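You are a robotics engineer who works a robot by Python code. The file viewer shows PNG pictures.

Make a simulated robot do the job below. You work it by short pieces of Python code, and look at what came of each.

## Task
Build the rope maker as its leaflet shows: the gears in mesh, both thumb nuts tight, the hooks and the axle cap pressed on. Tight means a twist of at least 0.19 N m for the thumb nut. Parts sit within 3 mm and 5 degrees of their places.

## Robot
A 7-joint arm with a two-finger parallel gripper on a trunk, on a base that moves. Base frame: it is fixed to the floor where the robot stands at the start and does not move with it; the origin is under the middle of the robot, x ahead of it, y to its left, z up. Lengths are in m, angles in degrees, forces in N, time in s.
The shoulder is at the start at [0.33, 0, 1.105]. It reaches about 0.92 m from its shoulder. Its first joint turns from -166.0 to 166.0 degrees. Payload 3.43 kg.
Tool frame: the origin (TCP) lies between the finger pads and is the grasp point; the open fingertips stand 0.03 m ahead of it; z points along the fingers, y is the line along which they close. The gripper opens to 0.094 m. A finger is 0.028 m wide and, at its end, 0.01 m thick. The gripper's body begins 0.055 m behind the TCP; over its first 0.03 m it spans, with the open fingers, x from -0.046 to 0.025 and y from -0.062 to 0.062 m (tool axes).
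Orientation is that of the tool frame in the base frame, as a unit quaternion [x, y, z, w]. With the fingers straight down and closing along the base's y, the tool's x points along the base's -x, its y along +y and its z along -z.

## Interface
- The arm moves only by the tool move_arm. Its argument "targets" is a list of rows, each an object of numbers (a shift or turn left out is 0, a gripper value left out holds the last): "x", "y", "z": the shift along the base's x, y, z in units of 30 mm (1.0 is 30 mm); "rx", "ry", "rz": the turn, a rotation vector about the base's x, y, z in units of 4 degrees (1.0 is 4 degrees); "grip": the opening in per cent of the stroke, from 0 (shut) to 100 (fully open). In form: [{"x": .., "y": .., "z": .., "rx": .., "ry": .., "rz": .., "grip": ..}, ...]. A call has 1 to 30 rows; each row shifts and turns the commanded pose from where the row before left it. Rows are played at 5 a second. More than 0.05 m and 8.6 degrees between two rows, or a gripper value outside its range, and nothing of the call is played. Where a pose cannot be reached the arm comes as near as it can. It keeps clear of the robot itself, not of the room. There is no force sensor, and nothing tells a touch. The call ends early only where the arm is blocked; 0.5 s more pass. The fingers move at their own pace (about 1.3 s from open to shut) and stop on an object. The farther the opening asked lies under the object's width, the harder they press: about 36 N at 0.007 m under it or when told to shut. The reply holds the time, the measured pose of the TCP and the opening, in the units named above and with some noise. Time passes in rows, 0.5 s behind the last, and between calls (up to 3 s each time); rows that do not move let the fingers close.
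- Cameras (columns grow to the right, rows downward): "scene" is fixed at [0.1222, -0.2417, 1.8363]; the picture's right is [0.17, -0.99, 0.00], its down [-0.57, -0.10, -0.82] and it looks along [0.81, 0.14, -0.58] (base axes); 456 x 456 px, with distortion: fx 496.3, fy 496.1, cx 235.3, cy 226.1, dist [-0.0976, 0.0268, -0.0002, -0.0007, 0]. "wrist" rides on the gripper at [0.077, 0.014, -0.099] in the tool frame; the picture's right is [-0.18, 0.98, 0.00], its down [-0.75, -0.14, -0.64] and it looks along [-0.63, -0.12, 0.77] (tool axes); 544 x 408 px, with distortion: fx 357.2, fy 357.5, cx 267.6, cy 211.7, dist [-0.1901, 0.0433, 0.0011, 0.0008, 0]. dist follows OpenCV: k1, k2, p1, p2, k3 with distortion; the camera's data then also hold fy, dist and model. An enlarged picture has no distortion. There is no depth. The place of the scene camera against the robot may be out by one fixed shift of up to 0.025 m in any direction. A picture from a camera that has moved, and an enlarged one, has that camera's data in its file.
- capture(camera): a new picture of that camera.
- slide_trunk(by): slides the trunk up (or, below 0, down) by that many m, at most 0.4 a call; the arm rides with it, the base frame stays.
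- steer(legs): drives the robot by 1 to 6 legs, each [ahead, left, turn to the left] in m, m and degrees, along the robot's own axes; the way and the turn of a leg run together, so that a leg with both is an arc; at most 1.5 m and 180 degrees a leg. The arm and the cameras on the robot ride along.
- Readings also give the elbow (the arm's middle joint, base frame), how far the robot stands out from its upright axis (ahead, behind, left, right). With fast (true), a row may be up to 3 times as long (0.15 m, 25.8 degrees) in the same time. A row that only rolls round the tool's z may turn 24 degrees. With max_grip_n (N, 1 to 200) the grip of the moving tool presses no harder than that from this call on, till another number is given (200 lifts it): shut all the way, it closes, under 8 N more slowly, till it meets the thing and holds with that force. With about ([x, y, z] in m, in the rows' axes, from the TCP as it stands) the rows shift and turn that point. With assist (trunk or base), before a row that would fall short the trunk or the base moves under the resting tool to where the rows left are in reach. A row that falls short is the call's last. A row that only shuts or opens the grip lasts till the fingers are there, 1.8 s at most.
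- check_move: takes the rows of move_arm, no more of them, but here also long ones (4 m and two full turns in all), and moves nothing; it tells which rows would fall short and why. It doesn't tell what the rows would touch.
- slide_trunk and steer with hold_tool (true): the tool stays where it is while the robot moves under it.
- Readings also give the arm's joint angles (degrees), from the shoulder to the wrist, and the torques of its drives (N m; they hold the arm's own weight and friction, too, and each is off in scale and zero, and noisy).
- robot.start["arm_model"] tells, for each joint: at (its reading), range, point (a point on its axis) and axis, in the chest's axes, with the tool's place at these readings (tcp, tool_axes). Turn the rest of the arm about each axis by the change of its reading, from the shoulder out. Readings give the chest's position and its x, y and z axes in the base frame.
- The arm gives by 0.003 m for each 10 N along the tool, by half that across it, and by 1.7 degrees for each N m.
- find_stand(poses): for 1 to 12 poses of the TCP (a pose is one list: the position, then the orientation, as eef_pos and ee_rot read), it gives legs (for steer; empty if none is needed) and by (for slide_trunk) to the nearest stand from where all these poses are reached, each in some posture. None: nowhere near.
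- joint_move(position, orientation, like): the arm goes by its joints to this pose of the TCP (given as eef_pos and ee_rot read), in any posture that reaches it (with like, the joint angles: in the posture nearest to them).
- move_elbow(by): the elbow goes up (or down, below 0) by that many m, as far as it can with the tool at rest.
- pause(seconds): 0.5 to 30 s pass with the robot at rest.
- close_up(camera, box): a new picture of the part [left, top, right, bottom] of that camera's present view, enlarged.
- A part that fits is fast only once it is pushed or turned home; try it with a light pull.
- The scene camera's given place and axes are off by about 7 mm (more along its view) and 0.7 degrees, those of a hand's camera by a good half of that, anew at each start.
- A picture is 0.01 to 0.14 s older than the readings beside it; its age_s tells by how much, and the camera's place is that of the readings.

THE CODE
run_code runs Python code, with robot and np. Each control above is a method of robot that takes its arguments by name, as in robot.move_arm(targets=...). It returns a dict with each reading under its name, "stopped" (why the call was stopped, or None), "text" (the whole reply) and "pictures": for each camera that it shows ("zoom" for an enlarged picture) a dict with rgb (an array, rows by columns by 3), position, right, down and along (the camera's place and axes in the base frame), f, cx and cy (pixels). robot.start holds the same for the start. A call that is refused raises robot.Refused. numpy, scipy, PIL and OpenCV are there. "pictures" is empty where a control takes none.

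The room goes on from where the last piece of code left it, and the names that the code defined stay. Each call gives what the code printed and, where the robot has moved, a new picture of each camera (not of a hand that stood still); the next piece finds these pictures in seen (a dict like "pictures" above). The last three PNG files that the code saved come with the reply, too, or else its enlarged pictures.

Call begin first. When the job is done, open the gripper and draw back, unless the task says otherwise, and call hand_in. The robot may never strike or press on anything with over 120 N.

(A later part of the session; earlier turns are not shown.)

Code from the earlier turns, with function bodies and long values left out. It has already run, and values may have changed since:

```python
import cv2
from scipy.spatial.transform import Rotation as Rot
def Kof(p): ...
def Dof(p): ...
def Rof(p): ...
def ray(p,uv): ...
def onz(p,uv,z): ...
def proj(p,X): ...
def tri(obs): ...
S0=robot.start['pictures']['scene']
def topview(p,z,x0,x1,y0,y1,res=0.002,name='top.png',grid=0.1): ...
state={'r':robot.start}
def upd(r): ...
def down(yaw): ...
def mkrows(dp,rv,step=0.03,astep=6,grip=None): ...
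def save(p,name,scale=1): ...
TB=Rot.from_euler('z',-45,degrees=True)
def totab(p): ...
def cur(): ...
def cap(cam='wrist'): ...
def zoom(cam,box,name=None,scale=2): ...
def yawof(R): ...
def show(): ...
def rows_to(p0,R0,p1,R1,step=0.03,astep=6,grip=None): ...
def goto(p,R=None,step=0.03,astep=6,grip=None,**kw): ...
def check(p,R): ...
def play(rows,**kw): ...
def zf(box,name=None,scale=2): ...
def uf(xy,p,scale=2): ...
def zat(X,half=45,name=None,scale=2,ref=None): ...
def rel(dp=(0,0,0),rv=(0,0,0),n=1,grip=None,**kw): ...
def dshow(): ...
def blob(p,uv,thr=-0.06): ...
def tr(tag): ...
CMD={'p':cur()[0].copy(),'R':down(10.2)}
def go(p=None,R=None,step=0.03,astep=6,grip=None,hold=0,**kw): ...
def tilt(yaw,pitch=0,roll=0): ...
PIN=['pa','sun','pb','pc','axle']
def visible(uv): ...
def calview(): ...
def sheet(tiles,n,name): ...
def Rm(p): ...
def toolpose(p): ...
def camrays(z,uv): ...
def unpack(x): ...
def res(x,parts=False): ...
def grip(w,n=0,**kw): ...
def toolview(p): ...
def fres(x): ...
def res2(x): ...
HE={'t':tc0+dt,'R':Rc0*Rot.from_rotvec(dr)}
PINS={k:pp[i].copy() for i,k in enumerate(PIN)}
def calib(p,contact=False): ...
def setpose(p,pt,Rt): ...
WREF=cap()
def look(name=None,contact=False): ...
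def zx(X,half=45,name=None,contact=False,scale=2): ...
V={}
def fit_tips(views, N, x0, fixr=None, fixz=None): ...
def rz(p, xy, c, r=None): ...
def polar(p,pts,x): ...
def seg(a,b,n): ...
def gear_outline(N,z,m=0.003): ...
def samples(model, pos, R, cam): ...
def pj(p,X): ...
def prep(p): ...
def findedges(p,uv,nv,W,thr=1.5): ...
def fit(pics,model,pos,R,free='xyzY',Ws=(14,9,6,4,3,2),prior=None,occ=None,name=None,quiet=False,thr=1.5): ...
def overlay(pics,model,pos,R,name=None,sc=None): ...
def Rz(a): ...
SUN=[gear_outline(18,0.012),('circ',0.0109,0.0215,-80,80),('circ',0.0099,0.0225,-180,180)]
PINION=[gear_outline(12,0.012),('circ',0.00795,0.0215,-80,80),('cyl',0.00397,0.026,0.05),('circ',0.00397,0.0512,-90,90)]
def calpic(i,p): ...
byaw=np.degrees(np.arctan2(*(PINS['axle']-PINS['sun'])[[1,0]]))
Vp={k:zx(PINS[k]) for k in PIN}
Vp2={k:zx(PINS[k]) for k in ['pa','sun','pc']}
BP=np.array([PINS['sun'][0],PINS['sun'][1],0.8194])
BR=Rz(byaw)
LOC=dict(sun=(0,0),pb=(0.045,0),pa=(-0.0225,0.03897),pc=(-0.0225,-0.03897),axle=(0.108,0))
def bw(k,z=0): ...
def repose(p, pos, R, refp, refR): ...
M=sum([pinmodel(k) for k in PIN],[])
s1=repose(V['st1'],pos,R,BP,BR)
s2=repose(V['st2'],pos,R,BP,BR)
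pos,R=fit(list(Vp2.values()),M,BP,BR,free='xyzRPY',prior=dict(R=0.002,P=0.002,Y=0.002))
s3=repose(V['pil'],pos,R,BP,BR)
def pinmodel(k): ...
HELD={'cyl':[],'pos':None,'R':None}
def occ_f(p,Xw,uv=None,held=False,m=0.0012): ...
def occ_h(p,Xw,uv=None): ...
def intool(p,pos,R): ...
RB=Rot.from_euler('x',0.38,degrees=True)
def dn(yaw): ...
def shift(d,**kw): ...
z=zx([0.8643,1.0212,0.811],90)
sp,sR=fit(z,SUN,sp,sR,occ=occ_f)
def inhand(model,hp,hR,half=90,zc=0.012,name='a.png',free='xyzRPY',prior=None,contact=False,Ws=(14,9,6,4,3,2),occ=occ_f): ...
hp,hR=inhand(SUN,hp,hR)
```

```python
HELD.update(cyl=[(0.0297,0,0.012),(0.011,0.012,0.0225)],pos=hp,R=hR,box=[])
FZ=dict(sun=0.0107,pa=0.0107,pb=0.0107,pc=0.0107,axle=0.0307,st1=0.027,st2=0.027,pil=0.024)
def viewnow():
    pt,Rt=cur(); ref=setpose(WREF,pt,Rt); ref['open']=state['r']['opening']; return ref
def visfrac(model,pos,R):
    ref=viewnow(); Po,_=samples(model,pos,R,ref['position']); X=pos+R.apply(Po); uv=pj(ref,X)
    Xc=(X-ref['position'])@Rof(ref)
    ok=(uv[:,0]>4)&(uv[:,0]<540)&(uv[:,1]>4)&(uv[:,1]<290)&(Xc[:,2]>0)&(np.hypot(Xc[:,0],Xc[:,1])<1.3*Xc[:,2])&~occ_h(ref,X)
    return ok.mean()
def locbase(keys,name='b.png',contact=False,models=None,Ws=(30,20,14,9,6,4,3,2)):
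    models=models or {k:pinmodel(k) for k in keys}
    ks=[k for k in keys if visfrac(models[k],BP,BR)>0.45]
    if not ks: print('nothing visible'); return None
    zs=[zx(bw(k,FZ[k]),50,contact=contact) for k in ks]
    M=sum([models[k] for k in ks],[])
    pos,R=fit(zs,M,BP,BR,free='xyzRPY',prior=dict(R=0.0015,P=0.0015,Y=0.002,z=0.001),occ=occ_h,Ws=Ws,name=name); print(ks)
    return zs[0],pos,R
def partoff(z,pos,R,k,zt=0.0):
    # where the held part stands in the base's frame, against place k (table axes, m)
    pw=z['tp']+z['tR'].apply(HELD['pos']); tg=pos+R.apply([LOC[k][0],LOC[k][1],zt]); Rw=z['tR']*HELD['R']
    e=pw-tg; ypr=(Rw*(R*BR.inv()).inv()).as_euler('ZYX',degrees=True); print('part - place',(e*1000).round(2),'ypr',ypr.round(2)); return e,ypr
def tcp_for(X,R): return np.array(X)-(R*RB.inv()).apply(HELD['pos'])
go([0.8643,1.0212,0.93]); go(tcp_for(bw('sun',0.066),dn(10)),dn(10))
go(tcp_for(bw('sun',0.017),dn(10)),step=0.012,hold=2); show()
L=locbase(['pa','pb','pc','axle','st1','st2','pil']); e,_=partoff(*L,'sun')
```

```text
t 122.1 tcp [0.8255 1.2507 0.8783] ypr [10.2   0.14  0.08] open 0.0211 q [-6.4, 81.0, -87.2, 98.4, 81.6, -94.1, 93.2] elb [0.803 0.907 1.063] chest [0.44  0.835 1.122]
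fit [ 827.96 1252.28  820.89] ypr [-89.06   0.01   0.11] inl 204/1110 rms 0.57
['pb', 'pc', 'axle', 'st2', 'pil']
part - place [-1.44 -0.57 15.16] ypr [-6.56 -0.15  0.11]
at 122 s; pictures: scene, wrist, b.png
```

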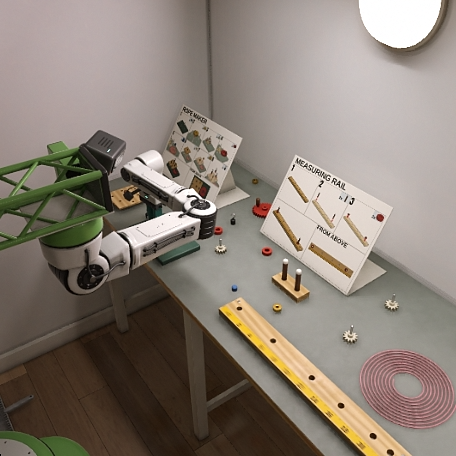

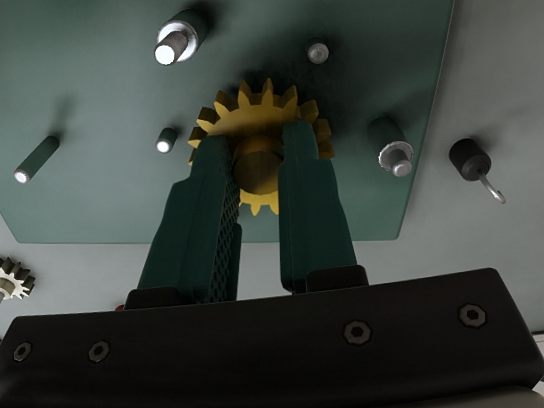

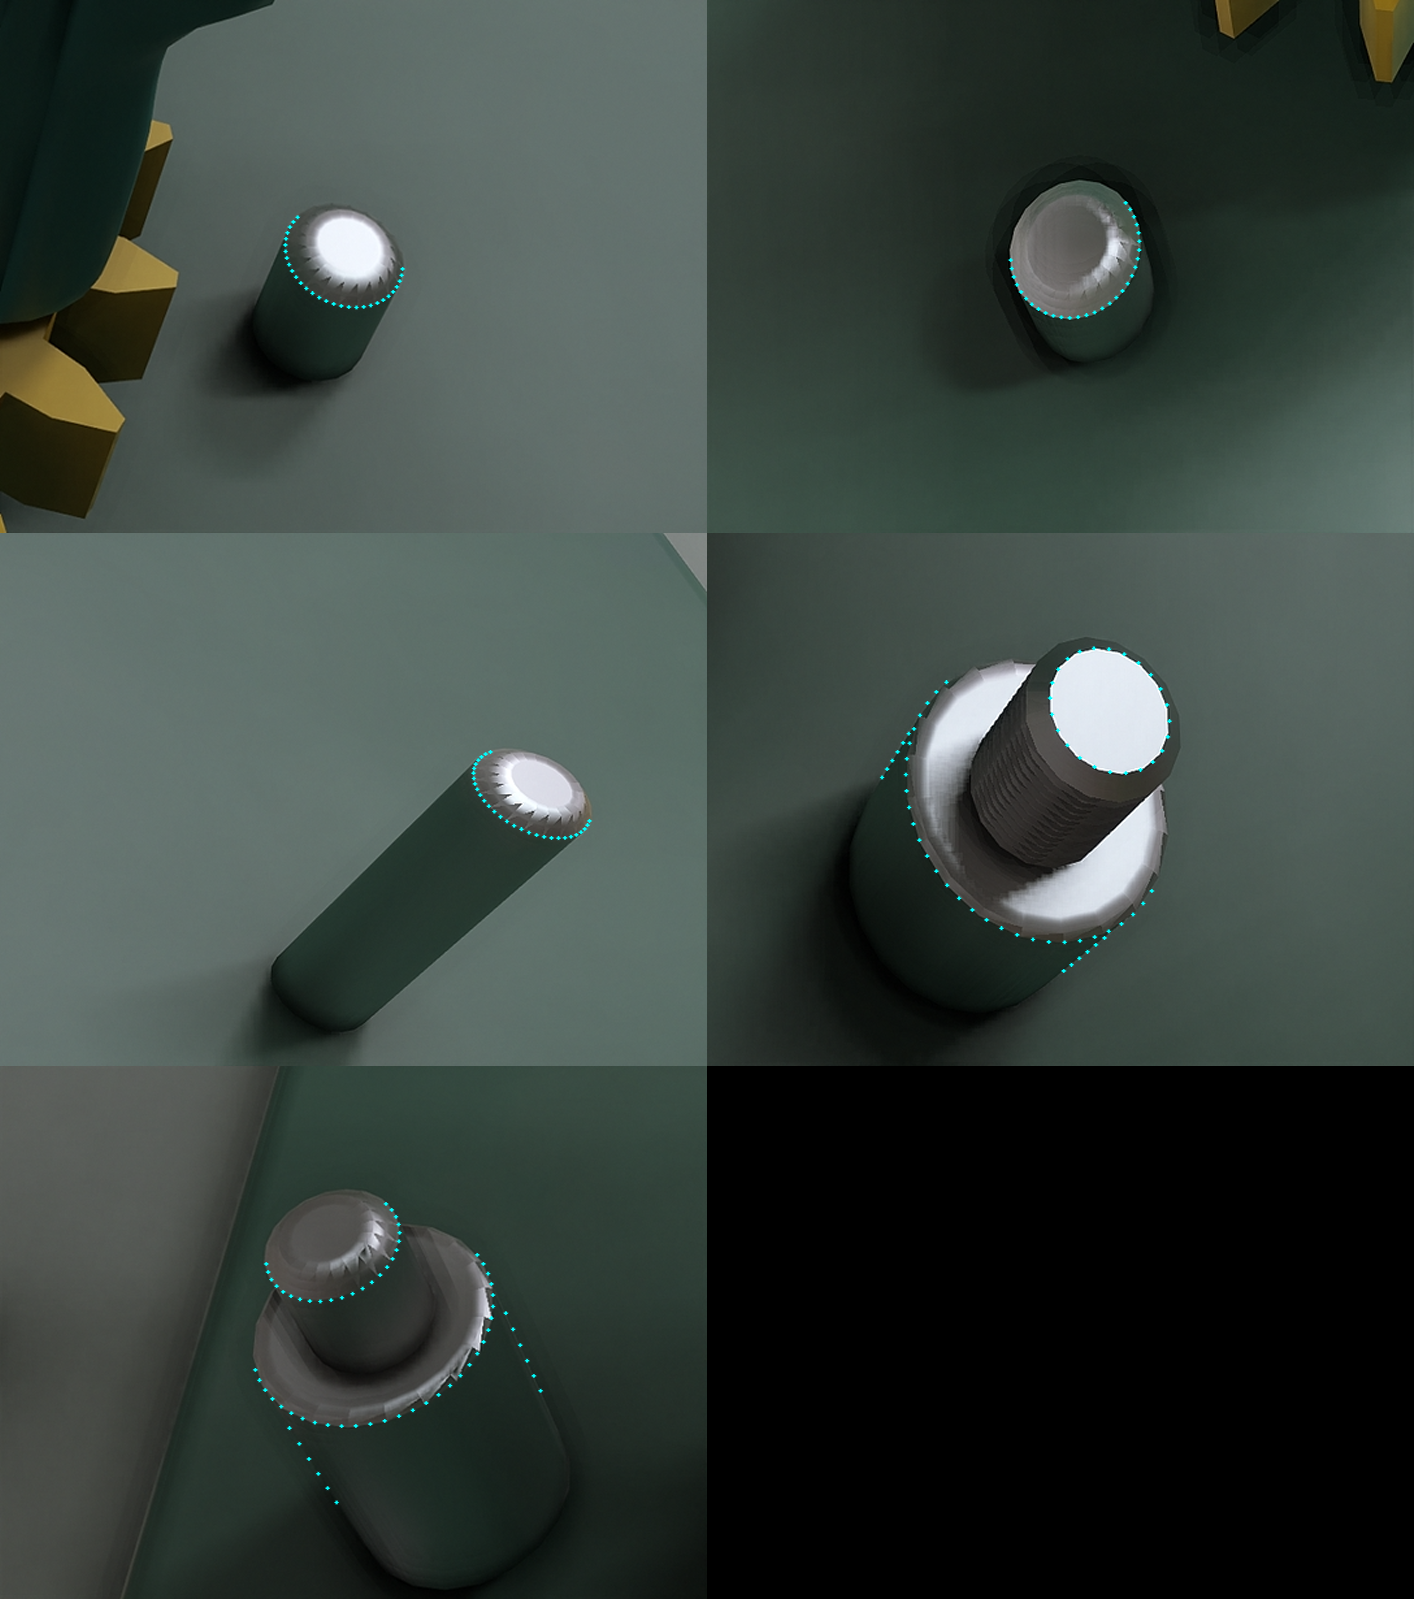

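```python
def overlay(pics,model,pos,R,name=None,sc=None):
    if isinstance(pics,dict): pics=[pics]
    ims=[]; sc=sc or (1.5 if len(pics)==1 else 1.0 if len(pics)==2 else 0.7)
    for p in pics:
        im=cv2.resize(p['rgb'],None,fx=sc,fy=sc,interpolation=cv2.INTER_CUBIC)
        Po,_=samples(model,pos,R,p['position'])
        for u in pj(p,pos+R.apply(Po)):
            if np.all(np.abs(u)<5000): cv2.circle(im,tuple(int(round(a*8)) for a in (u+0.5)*sc-0.5),9 if sc>1 else 6,(0,255,255) ,-1,cv2.LINE_AA,3)
        ims.append(cv2.resize(im[::-1,::-1],(int(544*sc),int(410*sc))))
    if name: sheet(ims,min(3,len(ims)),name)
    return ims
def servo(k,keys,tol=0.0004,n=5,zt=0.0,zwant=None,models=None):
    for i in range(n):
        L=locbase(keys,models=models); e,ypr=partoff(*L,k,zt)
        if np.hypot(*e[:2])<tol: return e,ypr
        if np.hypot(*e[:2])>0.005: print('too far?'); return None
        if i<n-1: shift([-e[0]*0.85,-e[1]*0.85,0 if zwant is None else np.clip(zwant-e[2],-0.002,0.002)],hold=1)
    return e,ypr
KEYS=['pb','pc','st2','pil']
shift([0.0013,0.0005,0],hold=1)
e,_=servo('sun',KEYS)
if np.hypot(*e[:2])<0.0006:
    shift([0,0,0.008-e[2]],step=0.002,hold=1); L=locbase(KEYS); e,_=partoff(*L,'sun'); inhand(SUN,hp,hR); show()
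```

```text
fit [ 828.11 1252.36  820.1 ] ypr [-89.02   0.14   0.03] inl 169/768 rms 0.61
['pb', 'pc', 'st2', 'pil']
part - place [ 0.23 -0.27 15.7 ] ypr [-6.61 -0.08  0.09]
fit [ 828.11 1252.31  820.44] ypr [-89.01   0.14  -0.01] inl 166/768 rms 0.63
['pb', 'pc', 'st2', 'pil']
part - place [ 0.3  -0.02  7.5 ] ypr [-6.62 -0.1   0.07]
fit [ 828.43 1252.27  827.94] ypr [-6.7  -0.1   0.22] inl 103/209 rms 0.43
in hand [-0.72  0.19 43.44] [-16.8   -0.29   0.27] open 0.0211
t 123.8 tcp [0.8271 1.2514 0.8701] ypr [10.09  0.22 -0.07] open 0.0211 q [-6.5, 80.3, -87.6, 97.8, 80.9, -93.6, 92.7] elb [0.8   0.909 1.06 ] chest [0.44  0.835 1.122]
at 124 s; pictures: scene, wrist, b.png, a.png
```

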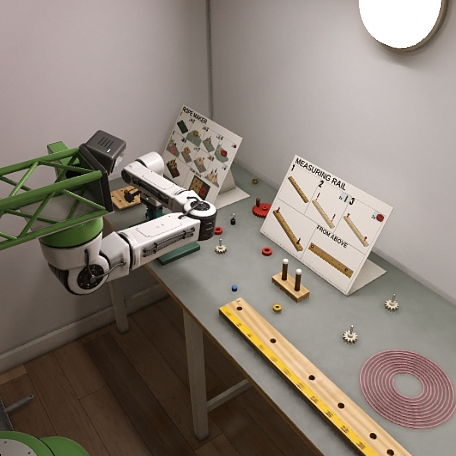

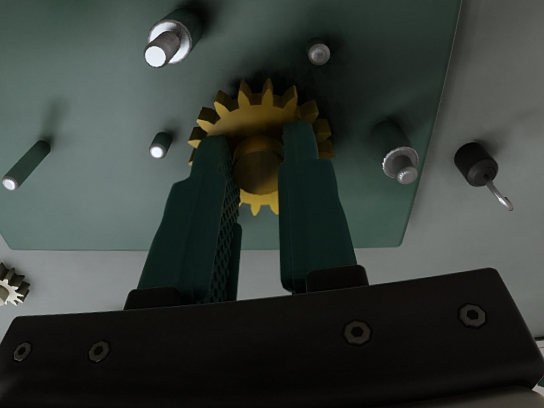

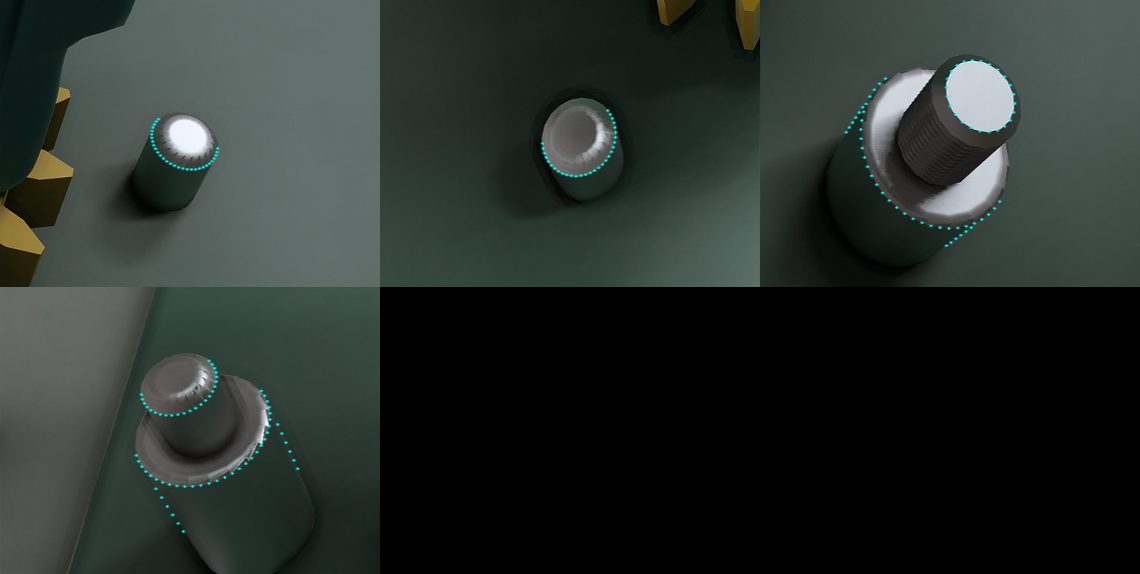

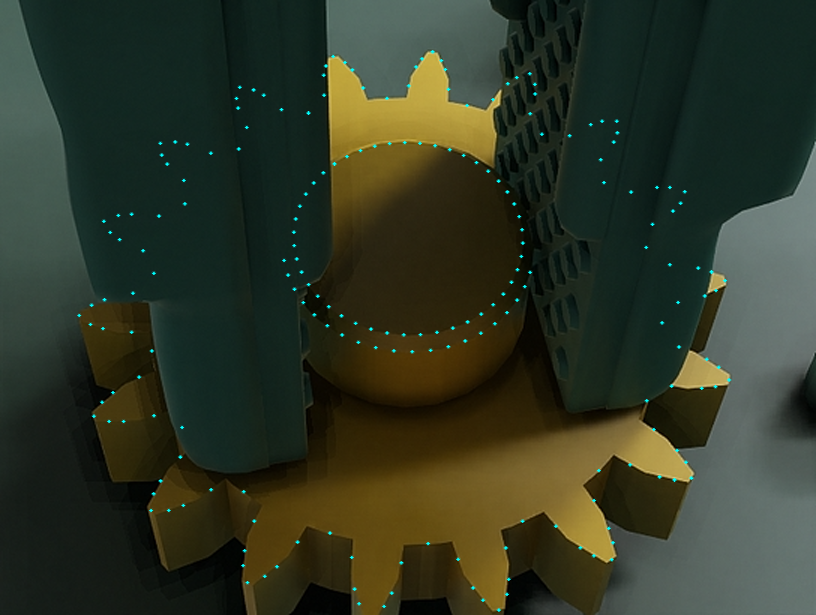

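```python
shift([0,0,-0.0072],step=0.002,hold=1); L=locbase(KEYS,contact=True); e,_=partoff(*L,'sun'); inhand(SUN,hp,hR,name=None,contact=True)
if e[2]<0.0025:
    grip(0.034,1); HELD['pos']=None
    shift([0,0,0.06],step=0.012); shift([-0.02,0,0],grip=100,hold=5)
    L=locbase(['pa','pb','pc','st1','st2','pil'])
    z=repose(zx(bw('sun',0.012),80),L[1],L[2],BP,BR)
    sp,sR=fit(z,SUN,bw('sun'),Rz(-6.6),occ=occ_f,name='a.png',free='xyzRPY'); print((sp-BP)*1000)
```

```text
fit [ 827.39 1251.05  819.47] ypr [-89.04   0.09   0.1 ] inl 163/768 rms 0.62
['pb', 'pc', 'st2', 'pil']
part - place [-0.21  0.11  1.18] ypr [-6.59 -0.1   0.09]
fit [ 827.21 1251.15  820.64] ypr [-6.71 -0.24  0.22] inl 101/209 rms 0.42
in hand [-0.74  0.19 43.46] [-16.8   -0.31   0.3 ] open 0.0211
fit [ 827.63 1251.58  820.48] ypr [-88.93   0.01  -0.02] inl 260/1728 rms 0.49
['pa', 'pb', 'pc', 'st1', 'st2', 'pil']
fit [ 827.46 1252.1   818.77] ypr [-6.55 -0.19 -0.01] inl 208/209 rms 0.29
[ 0.0741  0.1517 -0.6322]
at 129 s; pictures: scene, wrist, b.png, a.png
```

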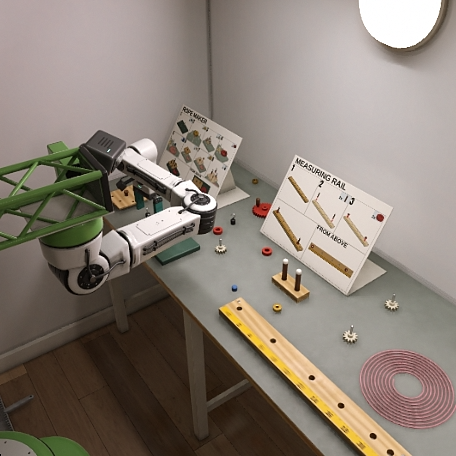

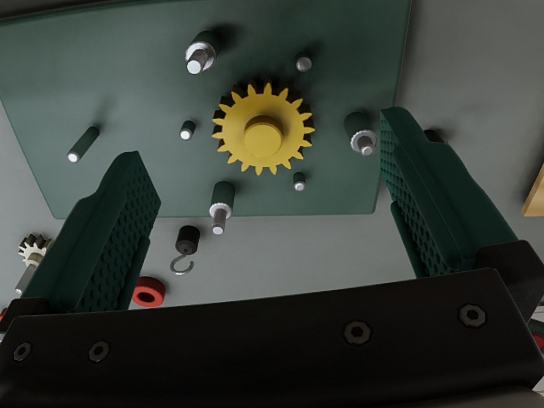

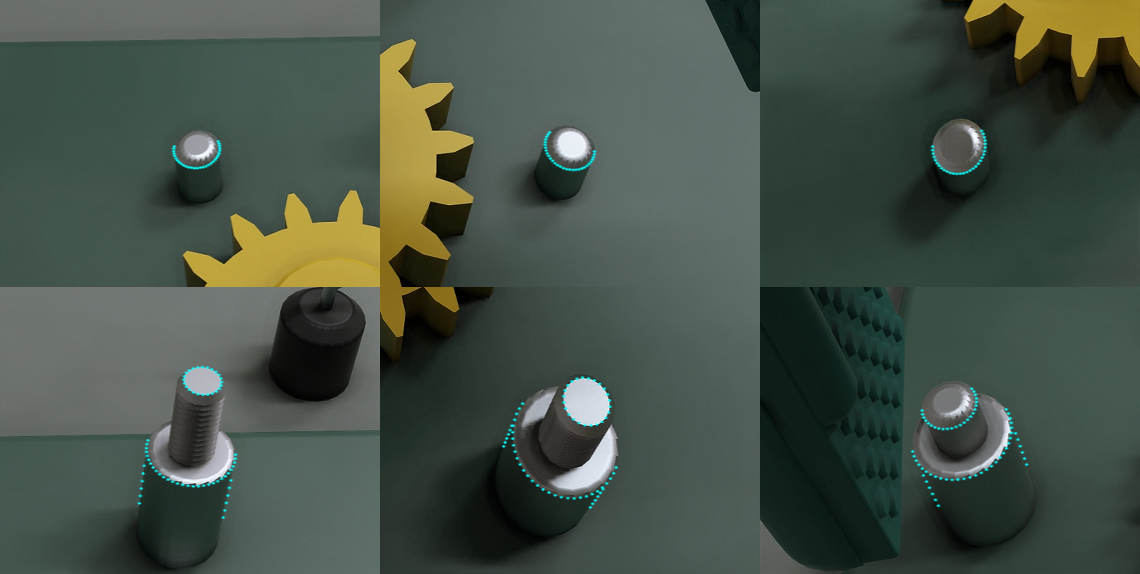

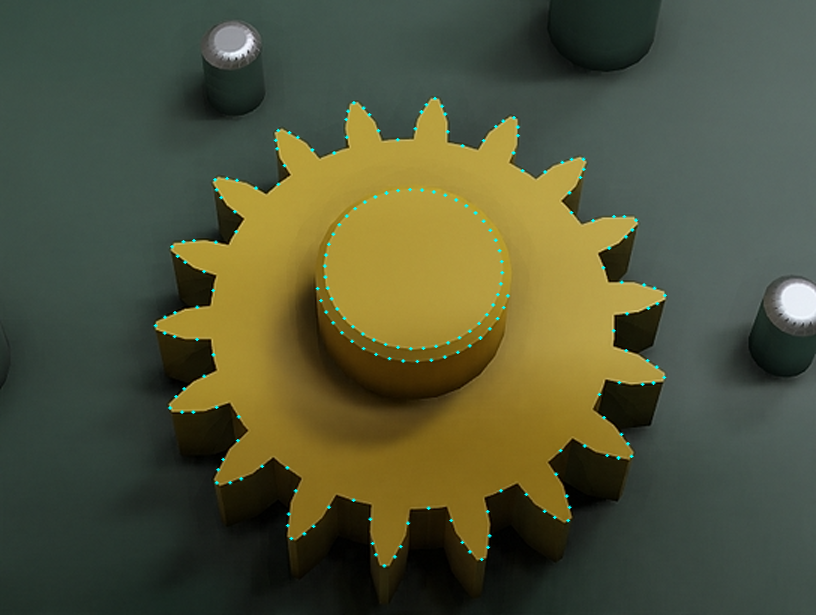

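```python
PH={'sun':-6.55}
def meshphase(phA,NA,NB,theta):
    a=(phA-theta+180/NA)%(360/NA)-180/NA
    return theta+180-a*NA/NB+180/NB
def wrap(a,p): return (a+p/2)%p-p/2
def pick(model,X,R0,yaw,ztool,wopen,force,half=80,zc=0.012,hover=0.03,free='xyzY',lift=0.05,prior=None,Ws=(30,20,14,9,6,4,3,2)):
    # X: the part's foot on the table; ztool: wanted place of the foot along the tool's z
    X=np.array(X,float); R=R0
    go([X[0],X[1],X[2]+ztool+hover],dn(yaw),grip=wopen/0.094*100,step=0.02,hold=3)
    z=zx(X+[0,0,zc],half); X,R=fit(z,model,X,R,occ=occ_f,Ws=Ws,free=free,prior=prior,name='b.png'); d=X-z['tp']; print('part - tcp',d*1000)
    if fit.q<0.3 or np.hypot(*d[:2])>0.006: print('check'); return None
    shift([d[0],d[1],d[2]+ztool+0.004],step=0.008,hold=1)
    for i in range(3):
        z=zx(X+[0,0,zc],half); X,R=fit(z,model,X,R,occ=occ_f,Ws=Ws[1:],free=free,prior=prior); d=X-z['tp']; print('part - tcp',d*1000)
        if i>0 and np.hypot(*d[:2])<0.0006: break
        if i<2: shift([d[0]*0.8,d[1]*0.8,d[2]+ztool],step=0.004,hold=1)
    hp,hR=intool(z,X,R)
    grip(0,3,max_grip_n=force); print('opening',state['r']['opening'])
    shift([0,0,lift],step=0.012,hold=1)
    return hp*[1,0,1],hR
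go([0.81,1.25,0.95]); go([0.959,1.0403,0.94],dn(10),grip=30)
hp,hR=pick(PINION,[0.959,1.0403,0.799],Rz(-16.9),10,0.0545,0.028,20,zc=0.025,hover=0.035)
hp,hR=inhand(PINION,hp,hR,half=75,zc=0.018)
```

```text
fit [ 959.59 1040.09  799.15] ypr [-16.95   0.     0.  ] inl 133/158 rms 0.34
part - tcp [  0.817    0.7569 -88.9052]
fit [ 959.26 1039.78  798.4 ] ypr [-16.98   0.     0.  ] inl 113/158 rms 0.48
part - tcp [  0.3217  -0.9051 -59.3017]
fit [ 958.16 1039.6   798.32] ypr [-17.02   0.     0.  ] inl 100/158 rms 0.47
part - tcp [  0.586    0.0379 -53.4606]
opening 0.0065
fit [ 957.34 1039.18  847.43] ypr [-17.02  -0.19   0.04] inl 36/158 rms 0.43
in hand [ 0.34  0.06 54.11] [-27.19   0.03  -0.07] open 0.0065
at 139 s; pictures: scene, wrist, b.png, a.png
```

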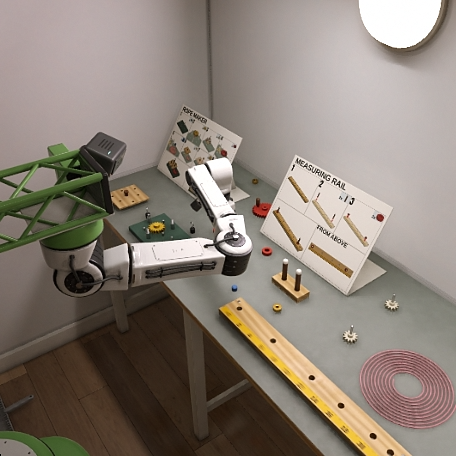

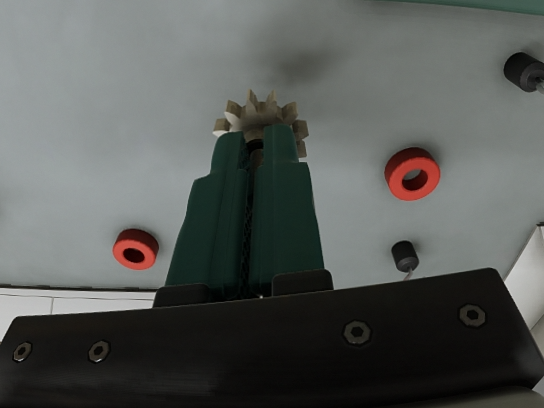

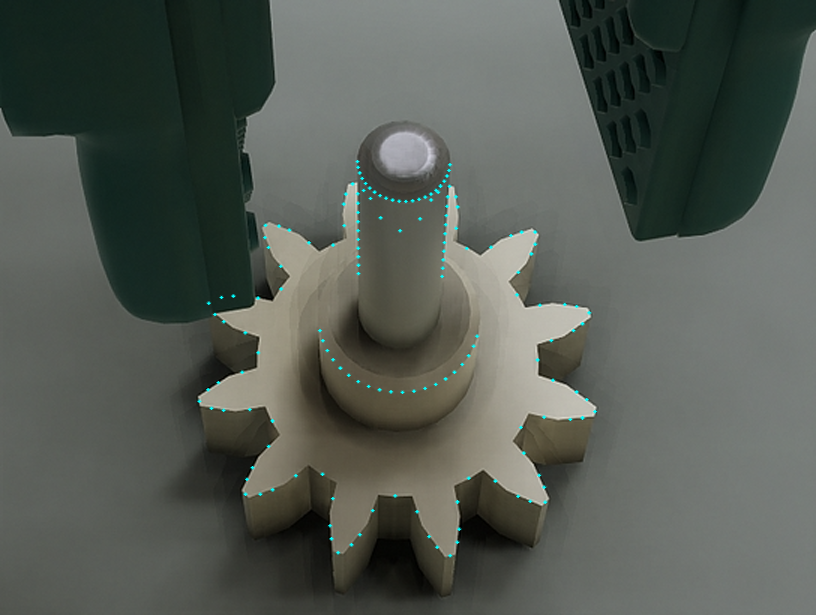

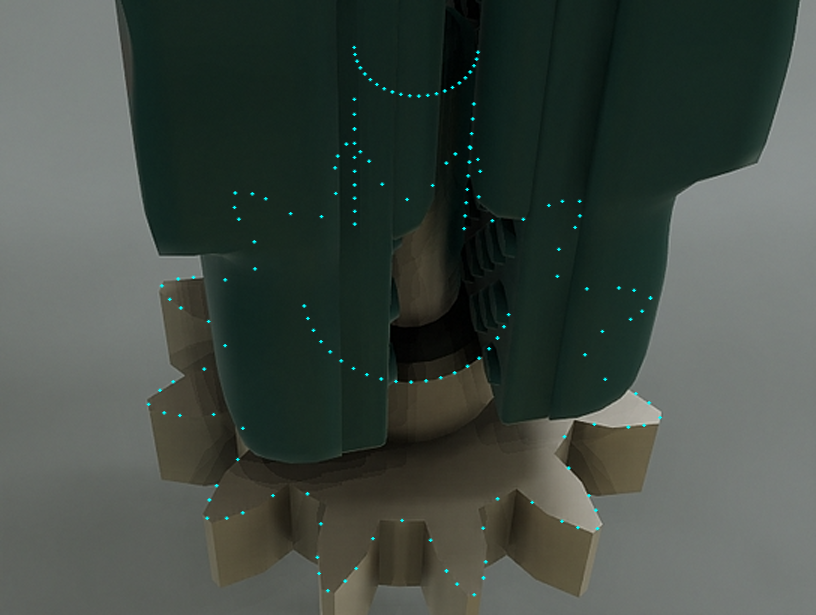

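```python
def theta(a,b): 
    d=bw(b)-bw(a); return np.degrees(np.arctan2(d[1],d[0]))
def handphase(): return (Rot.from_quat([0,1,0,0])*HELD['R']).as_euler('ZYX',degrees=True)[0]
HELD.update(cyl=[(0.0207,0,0.012),(0.008,0.012,0.0225)],pos=hp,R=hR,box=[])
want=meshphase(PH['sun'],18,12,theta('sun','pa')); yaw=10+wrap(want-handphase()-10,30); print(want,yaw)
go([0.959,1.04,0.945]); go(tcp_for(bw('pa',0.07),dn(yaw)),dn(yaw))
go(tcp_for(bw('pa',0.017),dn(yaw)),step=0.012,hold=2); show()
KEYS=['pb','pc','st1','st2','pil']
e,ypr=servo('pa',KEYS,zwant=0.016); print('phase err',wrap(ypr[0]-want,30))
```

```text
222.4604008368009 9.654679724559912
t 143.7 tcp [0.8645 1.2739 0.8899] ypr [ 9.72 -0.22  0.07] open 0.0065 q [-11.1, 83.4, -84.5, 86.6, 82.9, -95.0, 86.3] elb [0.798 0.937 1.07 ] chest [0.443 0.835 1.108]
fit [ 826.45 1250.59  819.49] ypr [-89.06  -0.11   0.12] inl 149/486 rms 0.48
['pb', 'st1', 'pil']
part - place [-1.21 -0.22 15.63] ypr [-17.3   -0.1    0.11]
fit [ 827.01 1251.16  818.05] ypr [-89.09   0.01   0.09] inl 151/486 rms 0.46
['pb', 'st1', 'pil']
part - place [-0.35 -0.73 16.08] ypr [-17.28  -0.05   0.11]
fit [ 827.06 1251.18  817.93] ypr [-89.09   0.03   0.11] inl 153/486 rms 0.45
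['pb', 'st1', 'pil']
part - place [-0.25 -0.79 16.18] ypr [-17.3   -0.03   0.09]
fit [ 827.58 1253.13  820.27] ypr [-89.16  -0.06   0.09] inl 153/486 rms 0.50
['pb', 'st1', 'pil']
part - place [ 0.56  0.42 16.17] ypr [-17.29  -0.09   0.09]
fit [ 827.32 1252.92  820.22] ypr [-89.16  -0.07   0.09] inl 151/486 rms 0.49
['pb', 'st1', 'pil']
part - place [ 0.52  0.41 16.07] ypr [-17.29  -0.08   0.09]
phase err 0.2459177669366852
at 146 s; pictures: scene, wrist, b.png
```

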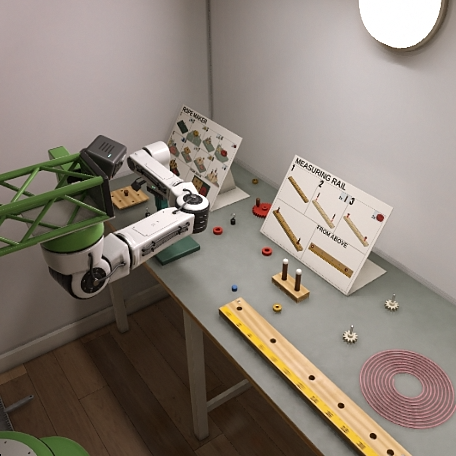

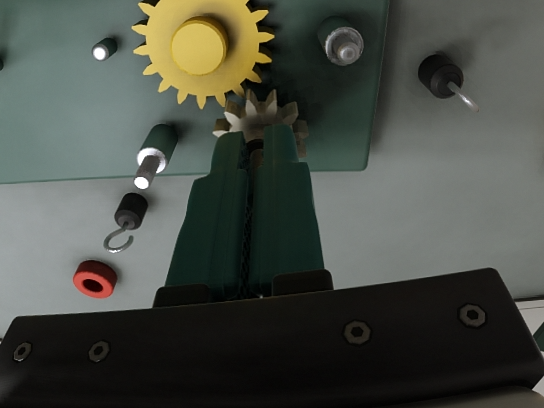

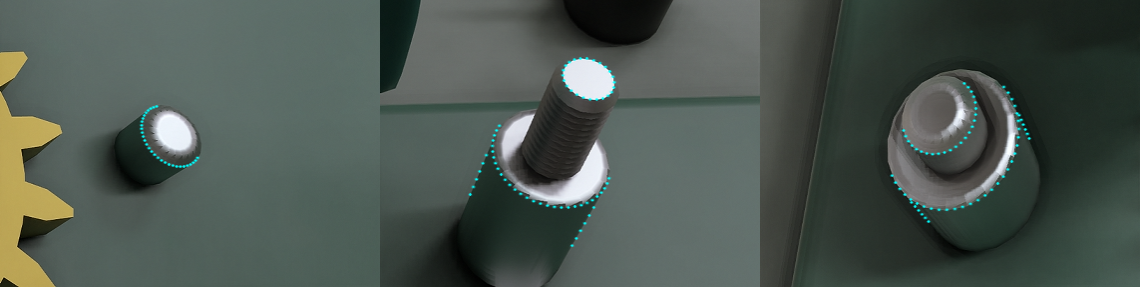

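```python
def lower(k,keys,model,e,zs=(0.008,0.0003),half=75,zc=0.018,models=None,zt=0.0):
    for zz in zs:
        shift([0,0,zz-e[2]],step=0.002,hold=1); L=locbase(keys,contact=True,models=models); e,ypr=partoff(*L,k,zt)
        a,b=inhand(model,HELD['pos'],HELD['R'],half=half,zc=zc,contact=True)
        if abs(e[2]-zz)>0.0018 or np.linalg.norm(a-HELD['pos'])>0.0012: print('NOT AS EXPECTED'); return False,e
    return True,e
ok,e=lower('pa',KEYS,PINION,e)
```

```text
fit [ 828.43 1251.88  818.88] ypr [-89.03  -0.02   0.07] inl 151/486 rms 0.48
['pb', 'st1', 'pil']
part - place [0.07 0.06 7.86] ypr [-17.29  -0.09   0.06]
fit [ 867.03 1275.12  826.88] ypr [-17.3   -0.08   0.11] inl 39/158 rms 0.41
in hand [ 0.39  0.1  54.01] [-27.11   0.09   0.  ] open 0.0065
fit [ 826.74 1251.86  819.02] ypr [-89.1   -0.02   0.07] inl 146/486 rms 0.48
['pb', 'st1', 'pil']
part - place [0.31 0.46 0.62] ypr [-17.29  -0.1    0.02]
fit [ 865.61 1275.44  819.79] ypr [-17.33  -0.09   0.1 ] inl 39/158 rms 0.40
in hand [ 0.39  0.08 54.  ] [-27.07   0.1    0.03] open 0.0065
at 149 s; pictures: scene, wrist, b.png, a.png
```

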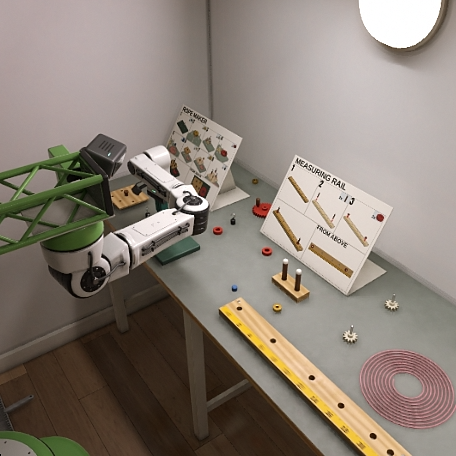

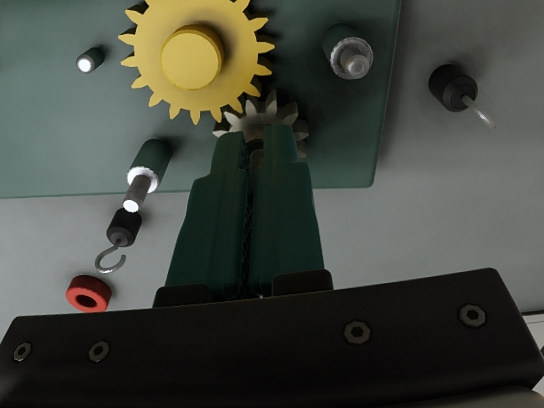

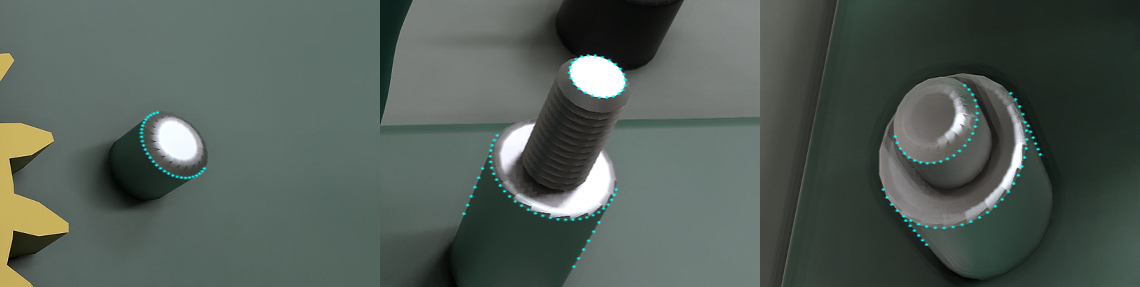

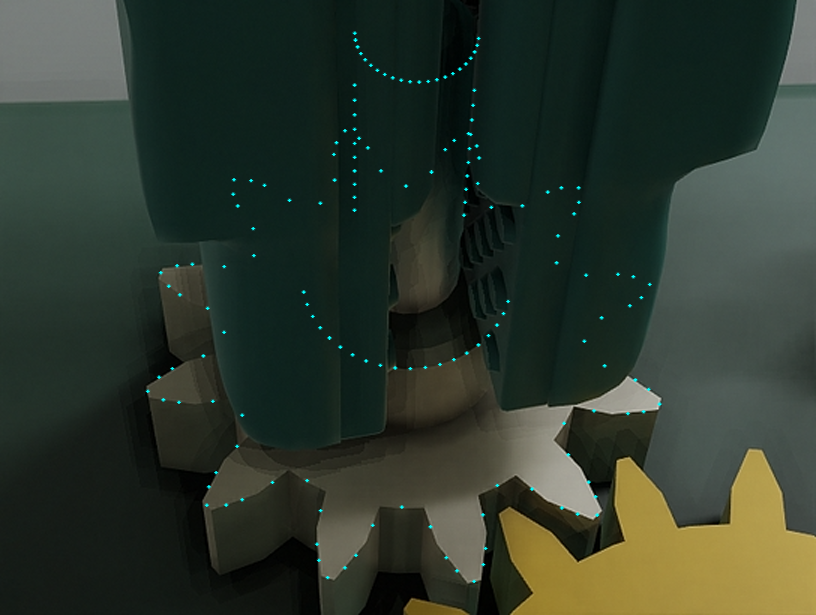

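```python
grip(0.024,1); HELD['pos']=None
shift([0,0,0.065],step=0.012); go([0.81,1.25,0.96],dn(10),grip=100,hold=4)
def survey(items,keys=('pb','pc','st1','st2','pil','axle'),name='a.png'):
    L=locbase(list(keys)); out={}; ims=[]
    for k,model,ph,half,zc in items:
        z=repose(zx(bw(k,zc),half),L[1],L[2],BP,BR)
        p_,R_=fit(z,model,bw(k),Rz(ph),occ=occ_f,free='xyzRPY',quiet=True); out[k]=(p_,R_); ims+=overlay(z,model,p_,R_,sc=1.0)
        ypr=R_.as_euler('ZYX',degrees=True); PH[k]=ypr[0]; print(k,((p_-bw(k))*1000).round(2),ypr.round(2),round(fit.q,2))
    sheet(ims,min(2,len(ims)),name); return out
survey([('sun',SUN,PH['sun'],80,0.012),('pa',PINION,-17.3,60,0.025)])
go([0.78,0.80,1.10],tilt(0,25),hold=2); W1=look('c.png'); show()
```

```text
fit [ 828.34 1252.33  820.4 ] ypr [-89.03   0.03   0.06] inl 258/1728 rms 0.48
['pb', 'pc', 'st1', 'st2', 'pil', 'axle']
sun [ 0.01  0.14 -0.63] [-6.54 -0.18 -0.05] 1.0
pa [ 0.31 -0.   -1.3 ] [-17.15  -0.2   -0.03] 0.96
time: 156.0
eef_pos: [1.2324, 0.1177, 1.0504]
ee_rot: [0.351, 0.925, -0.052, 0.134]
opening: 0.0938
joint angles: [42.5, 99.9, -67.9, 146.9, 97.8, -97.0, 101.2]
joint torques: [-0.12, 13.22, 6.0, -3.29, -1.18, -0.06, -0.01]
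elbow: [0.9499, -0.0834, 1.194]
out of reach, approached as far as the arm can: row 11 (row 11: joint 4 at its end (1 is at the shoulder); short by 0.015 m and 1.0 degrees)
joints allow a turn about the tool's z of: [70.0, -270.0]
trunk travel left (down, up): [-0.312, 0.298]
robot x, y, heading: [0.6727, 0.5128, -46.0]
stands out: [0.704, 0.45, 0.33, 0.327]
chest position: [0.9038, 0.2787, 1.1167]
chest axes: [[0.6951, -0.7189, -0.0002], [0.7189, 0.6951, 0.0], [0.0001, -0.0001, 1.0]]
CMD reset
off by [  8.2 154.7 -49.6] 9.13
t 156.0 tcp [0.7882 0.9547 1.0504] ypr [  3.46 -16.53  -0.13] open 0.0938 q [42.5, 99.9, -67.9, 146.9, 97.8, -97.0, 101.2] elb [0.731 0.613 1.194] chest [0.442 0.836 1.117]
at 156 s; pictures: scene, wrist, b.png, a.png, c.png
```

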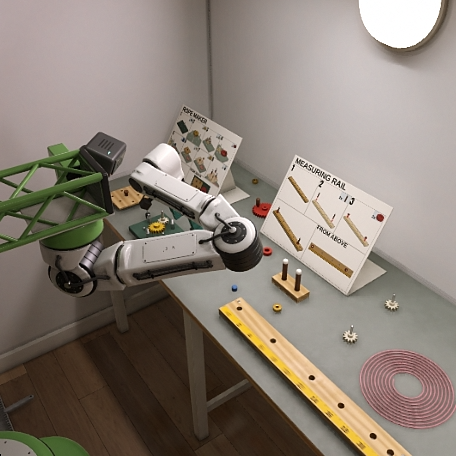

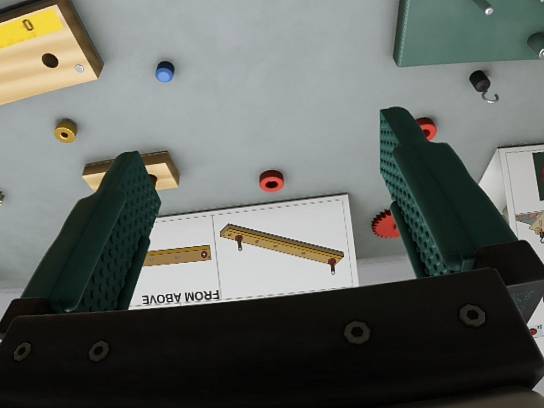

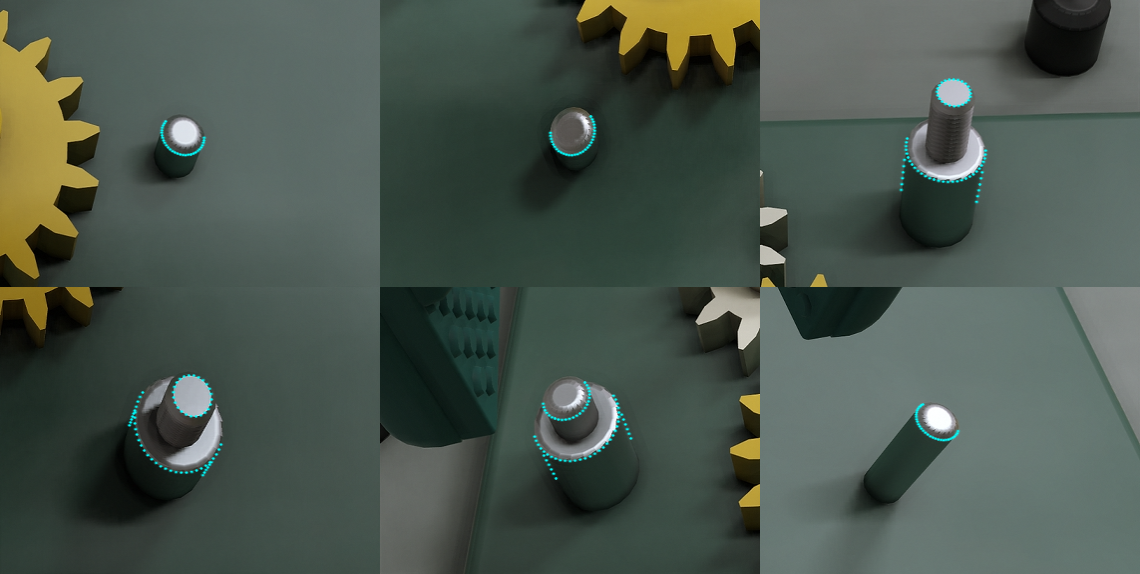

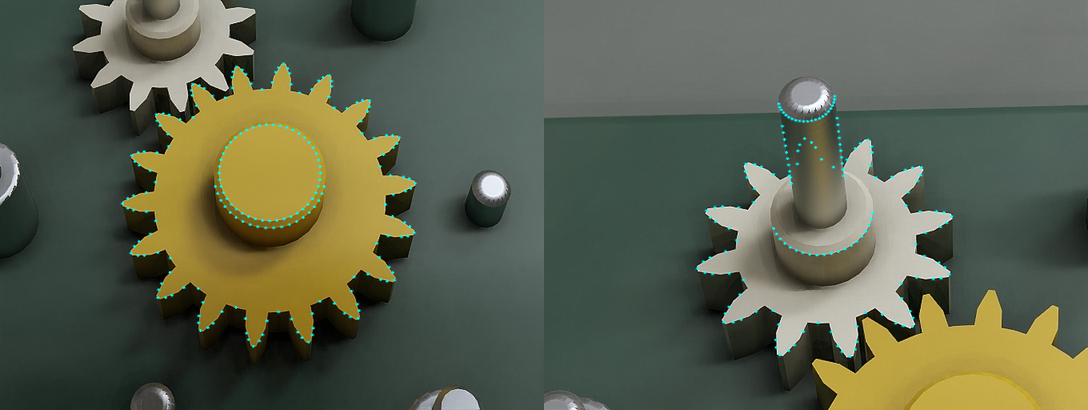

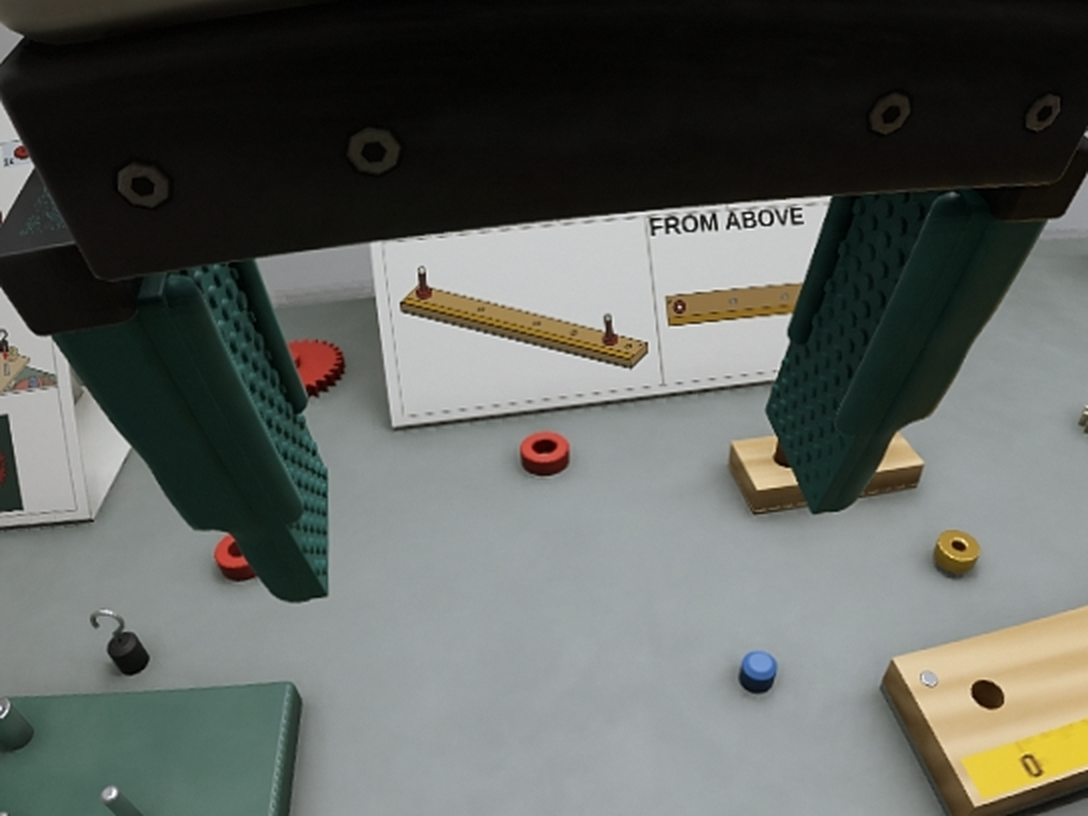

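```python
St=totab(S0)
w=W1
pts={'cap':(758,665,0.815),'nut1':(957,545,0.811),'ringA':(545,447,0.81),'mBL':(393,428,0.799),'rBR':(91,520,0.799),'hookA':(127,645,0.817)}
for k,(a,b,z) in pts.items(): print(k,onz(w,uf((a,b),w),z))
# scene camera check
sc={'nut1':((277.3,307),0.811),'ringA':((267,250.5),0.81),'mBL':((260,232),0.799),'rBR':((212,211),0.799),'mBR':((347,295),0.799),'rBL':((157,170),0.799),'p2':((350,337),0.811),'p3':((392,305),0.811),'red':((264,209),0.811),'nut2':((255,180.5),0.811),'hookB':((232.7,221),0.81),'plate':((127,197),0.81),'wallL':((240,165),0.799),'wallR':((455,305),0.799),'rfoot':((250,196),0.799),'mfoot':((386,271),0.799),'corner':((81,191),0.799)}
for k,(uv,z) in sc.items(): print('scene',k,onz(St,uv,z))
for k,uv,b in [('mTL',(295,155),'mBL'),('mTR',(393.5,207),'mBR'),('rTL',(183.5,104.5),'rBL'),('rTR',(243,137.5),'rBR')]:
    o,d=ray(St,uv); B=onz(St,*sc[b]); other={'mBL':'mBR','mBR':'mBL','rBL':'rBR','rBR':'rBL'}[b]; t=onz(St,*sc[other])-B; t/=np.linalg.norm(t)
    print(k,o+d*((B-o)@t)/(d@t))
```

```text
cap [0.8826 0.8543 0.815 ]
nut1 [0.9383 0.7058 0.811 ]
ringA [1.0806 0.9375 0.81  ]
mBL [1.1375 1.0485 0.799 ]
rBR [1.0626 1.2649 0.799 ]
hookA [0.9346 1.1835 0.817 ]
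scene nut1 [0.9613 0.6987 0.811 ]
scene ringA [1.1039 0.9285 0.81  ]
scene mBL [1.1591 1.0383 0.799 ]
scene rBR [1.0935 1.2516 0.799 ]
scene mBR [1.1756 0.6239 0.799 ]
scene rBL [1.075  1.6614 0.799 ]
scene p2 [1.05  0.491 0.811]
scene p3 [1.2427 0.5062 0.811 ]
scene red [1.2516 1.1343 0.811 ]
scene nut2 [1.354  1.3258 0.811 ]
scene hookB [1.1101 1.1383 0.81  ]
scene plate [0.8658 1.5154 0.81  ]
scene wallL [1.3955 1.4896 0.799 ]
scene wallR [1.4106 0.3987 0.799 ]
scene rfoot [1.276  1.2553 0.799 ]
scene mfoot [1.3615 0.6296 0.799 ]
scene corner [0.7379 1.6857 0.799 ]
mTL [1.3058 1.0441 1.06  ]
mTR [1.326  0.6299 1.0596]
rTL [1.2295 1.6684 1.0605]
rTR [1.241  1.2582 1.061 ]
at 156 s; pictures: none, as the robot has not moved
```

```python
def resync():
    CMD['p'],R=cur(); CMD['R']=R*RB
def stand(poses):
    return robot.find_stand(poses=[list(map(float,TB.apply(p)))+list(map(float,(TB*R).as_quat())) for p,R in poses])
r=stand([([1.22,0.515,0.85],down(-20)),([1.027,0.5,0.85],down(-20)),([0.788,1.274,0.87],down(10)),([1.228,1.143,0.84],down(10))]); print(r['text'])
go([0.80,0.93,1.05],dn(0))
r=upd(robot.steer(legs=[[0.22,0,1.0]])); print(r['text']); resync(); show()
print(check([1.0,0.5,1.0],down(0)))
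```

```text
legs: [[0.3, 0.0, 0.0]]
by: 0.0
time: 159.6
eef_pos: [1.3884, -0.0564, 1.0493]
ee_rot: [0.372, 0.928, -0.004, -0.004]
opening: 0.0938
joint angles: [44.7, 101.8, -67.7, 134.5, 114.4, -97.5, 92.7]
joint torques: [0.41, 13.53, 6.44, -2.91, -1.0, 0.02, -0.01]
elbow: [1.1036, -0.2342, 1.2003]
trunk travel left (down, up): [-0.306, 0.304]
robot x, y, heading: [0.8312, 0.358, -44.9]
stands out: [0.735, 0.45, 0.332, 0.323]
chest position: [1.0634, 0.1255, 1.1117]
chest axes: [[0.7086, -0.7056, -0.0002], [0.7056, 0.7086, 0.0], [0.0002, -0.0002, 1.0]]
t 159.6 tcp [1.0216 0.9419 1.0493] ypr [ 1.31  0.25 -0.6 ] open 0.0938 q [44.7, 101.8, -67.7, 134.5, 114.4, -97.5, 92.7] elb [0.946 0.615 1.2  ] chest [0.663 0.841 1.112]
every row is in reach
at 160 s; pictures: scene, wrist
```

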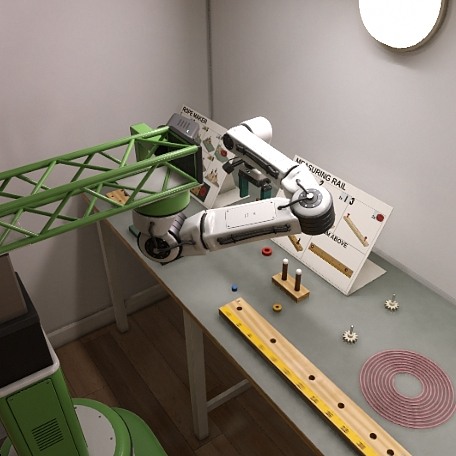

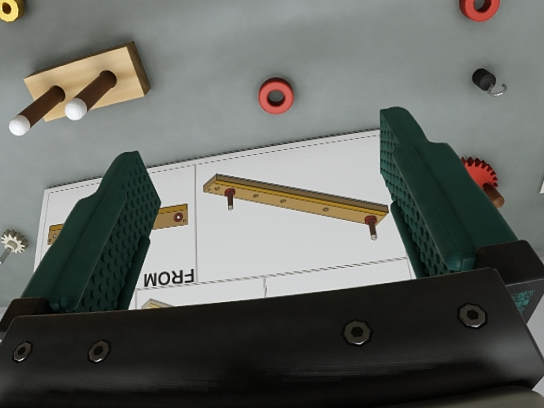

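```python
def trim(gp=0.3,gr=0.6):
    p,R=cur(); CMD['p']=CMD['p']+gp*(p-CMD['p']); d=(R*RB*CMD['R'].inv()).as_rotvec(); CMD['R']=Rot.from_rotvec(gr*d)*CMD['R']
go([1.0,0.5,1.05],dn(-10),hold=1); trim(); show()
w=look('a.png')
go([0.95,0.3,1.08],dn(-60),hold=1); trim(); show()
w2=look('b.png')
```

```text
t 163.0 tcp [0.9985 0.5001 1.0508] ypr [-10.28   0.     0.26] open 0.0938 q [96.5, 103.4, -75.3, 113.8, 108.5, -97.4, 30.5] elb [0.659 0.478 1.198] chest [0.662 0.842 1.106]
t 166.0 tcp [0.9516 0.3001 1.0814] ypr [-59.95  -0.07   0.09] open 0.0938 q [95.2, 106.0, -82.1, 77.2, 103.9, -100.8, 44.6] elb [0.668 0.485 1.212] chest [0.663 0.841 1.105]
at 166 s; pictures: scene, wrist, a.png, b.png
```

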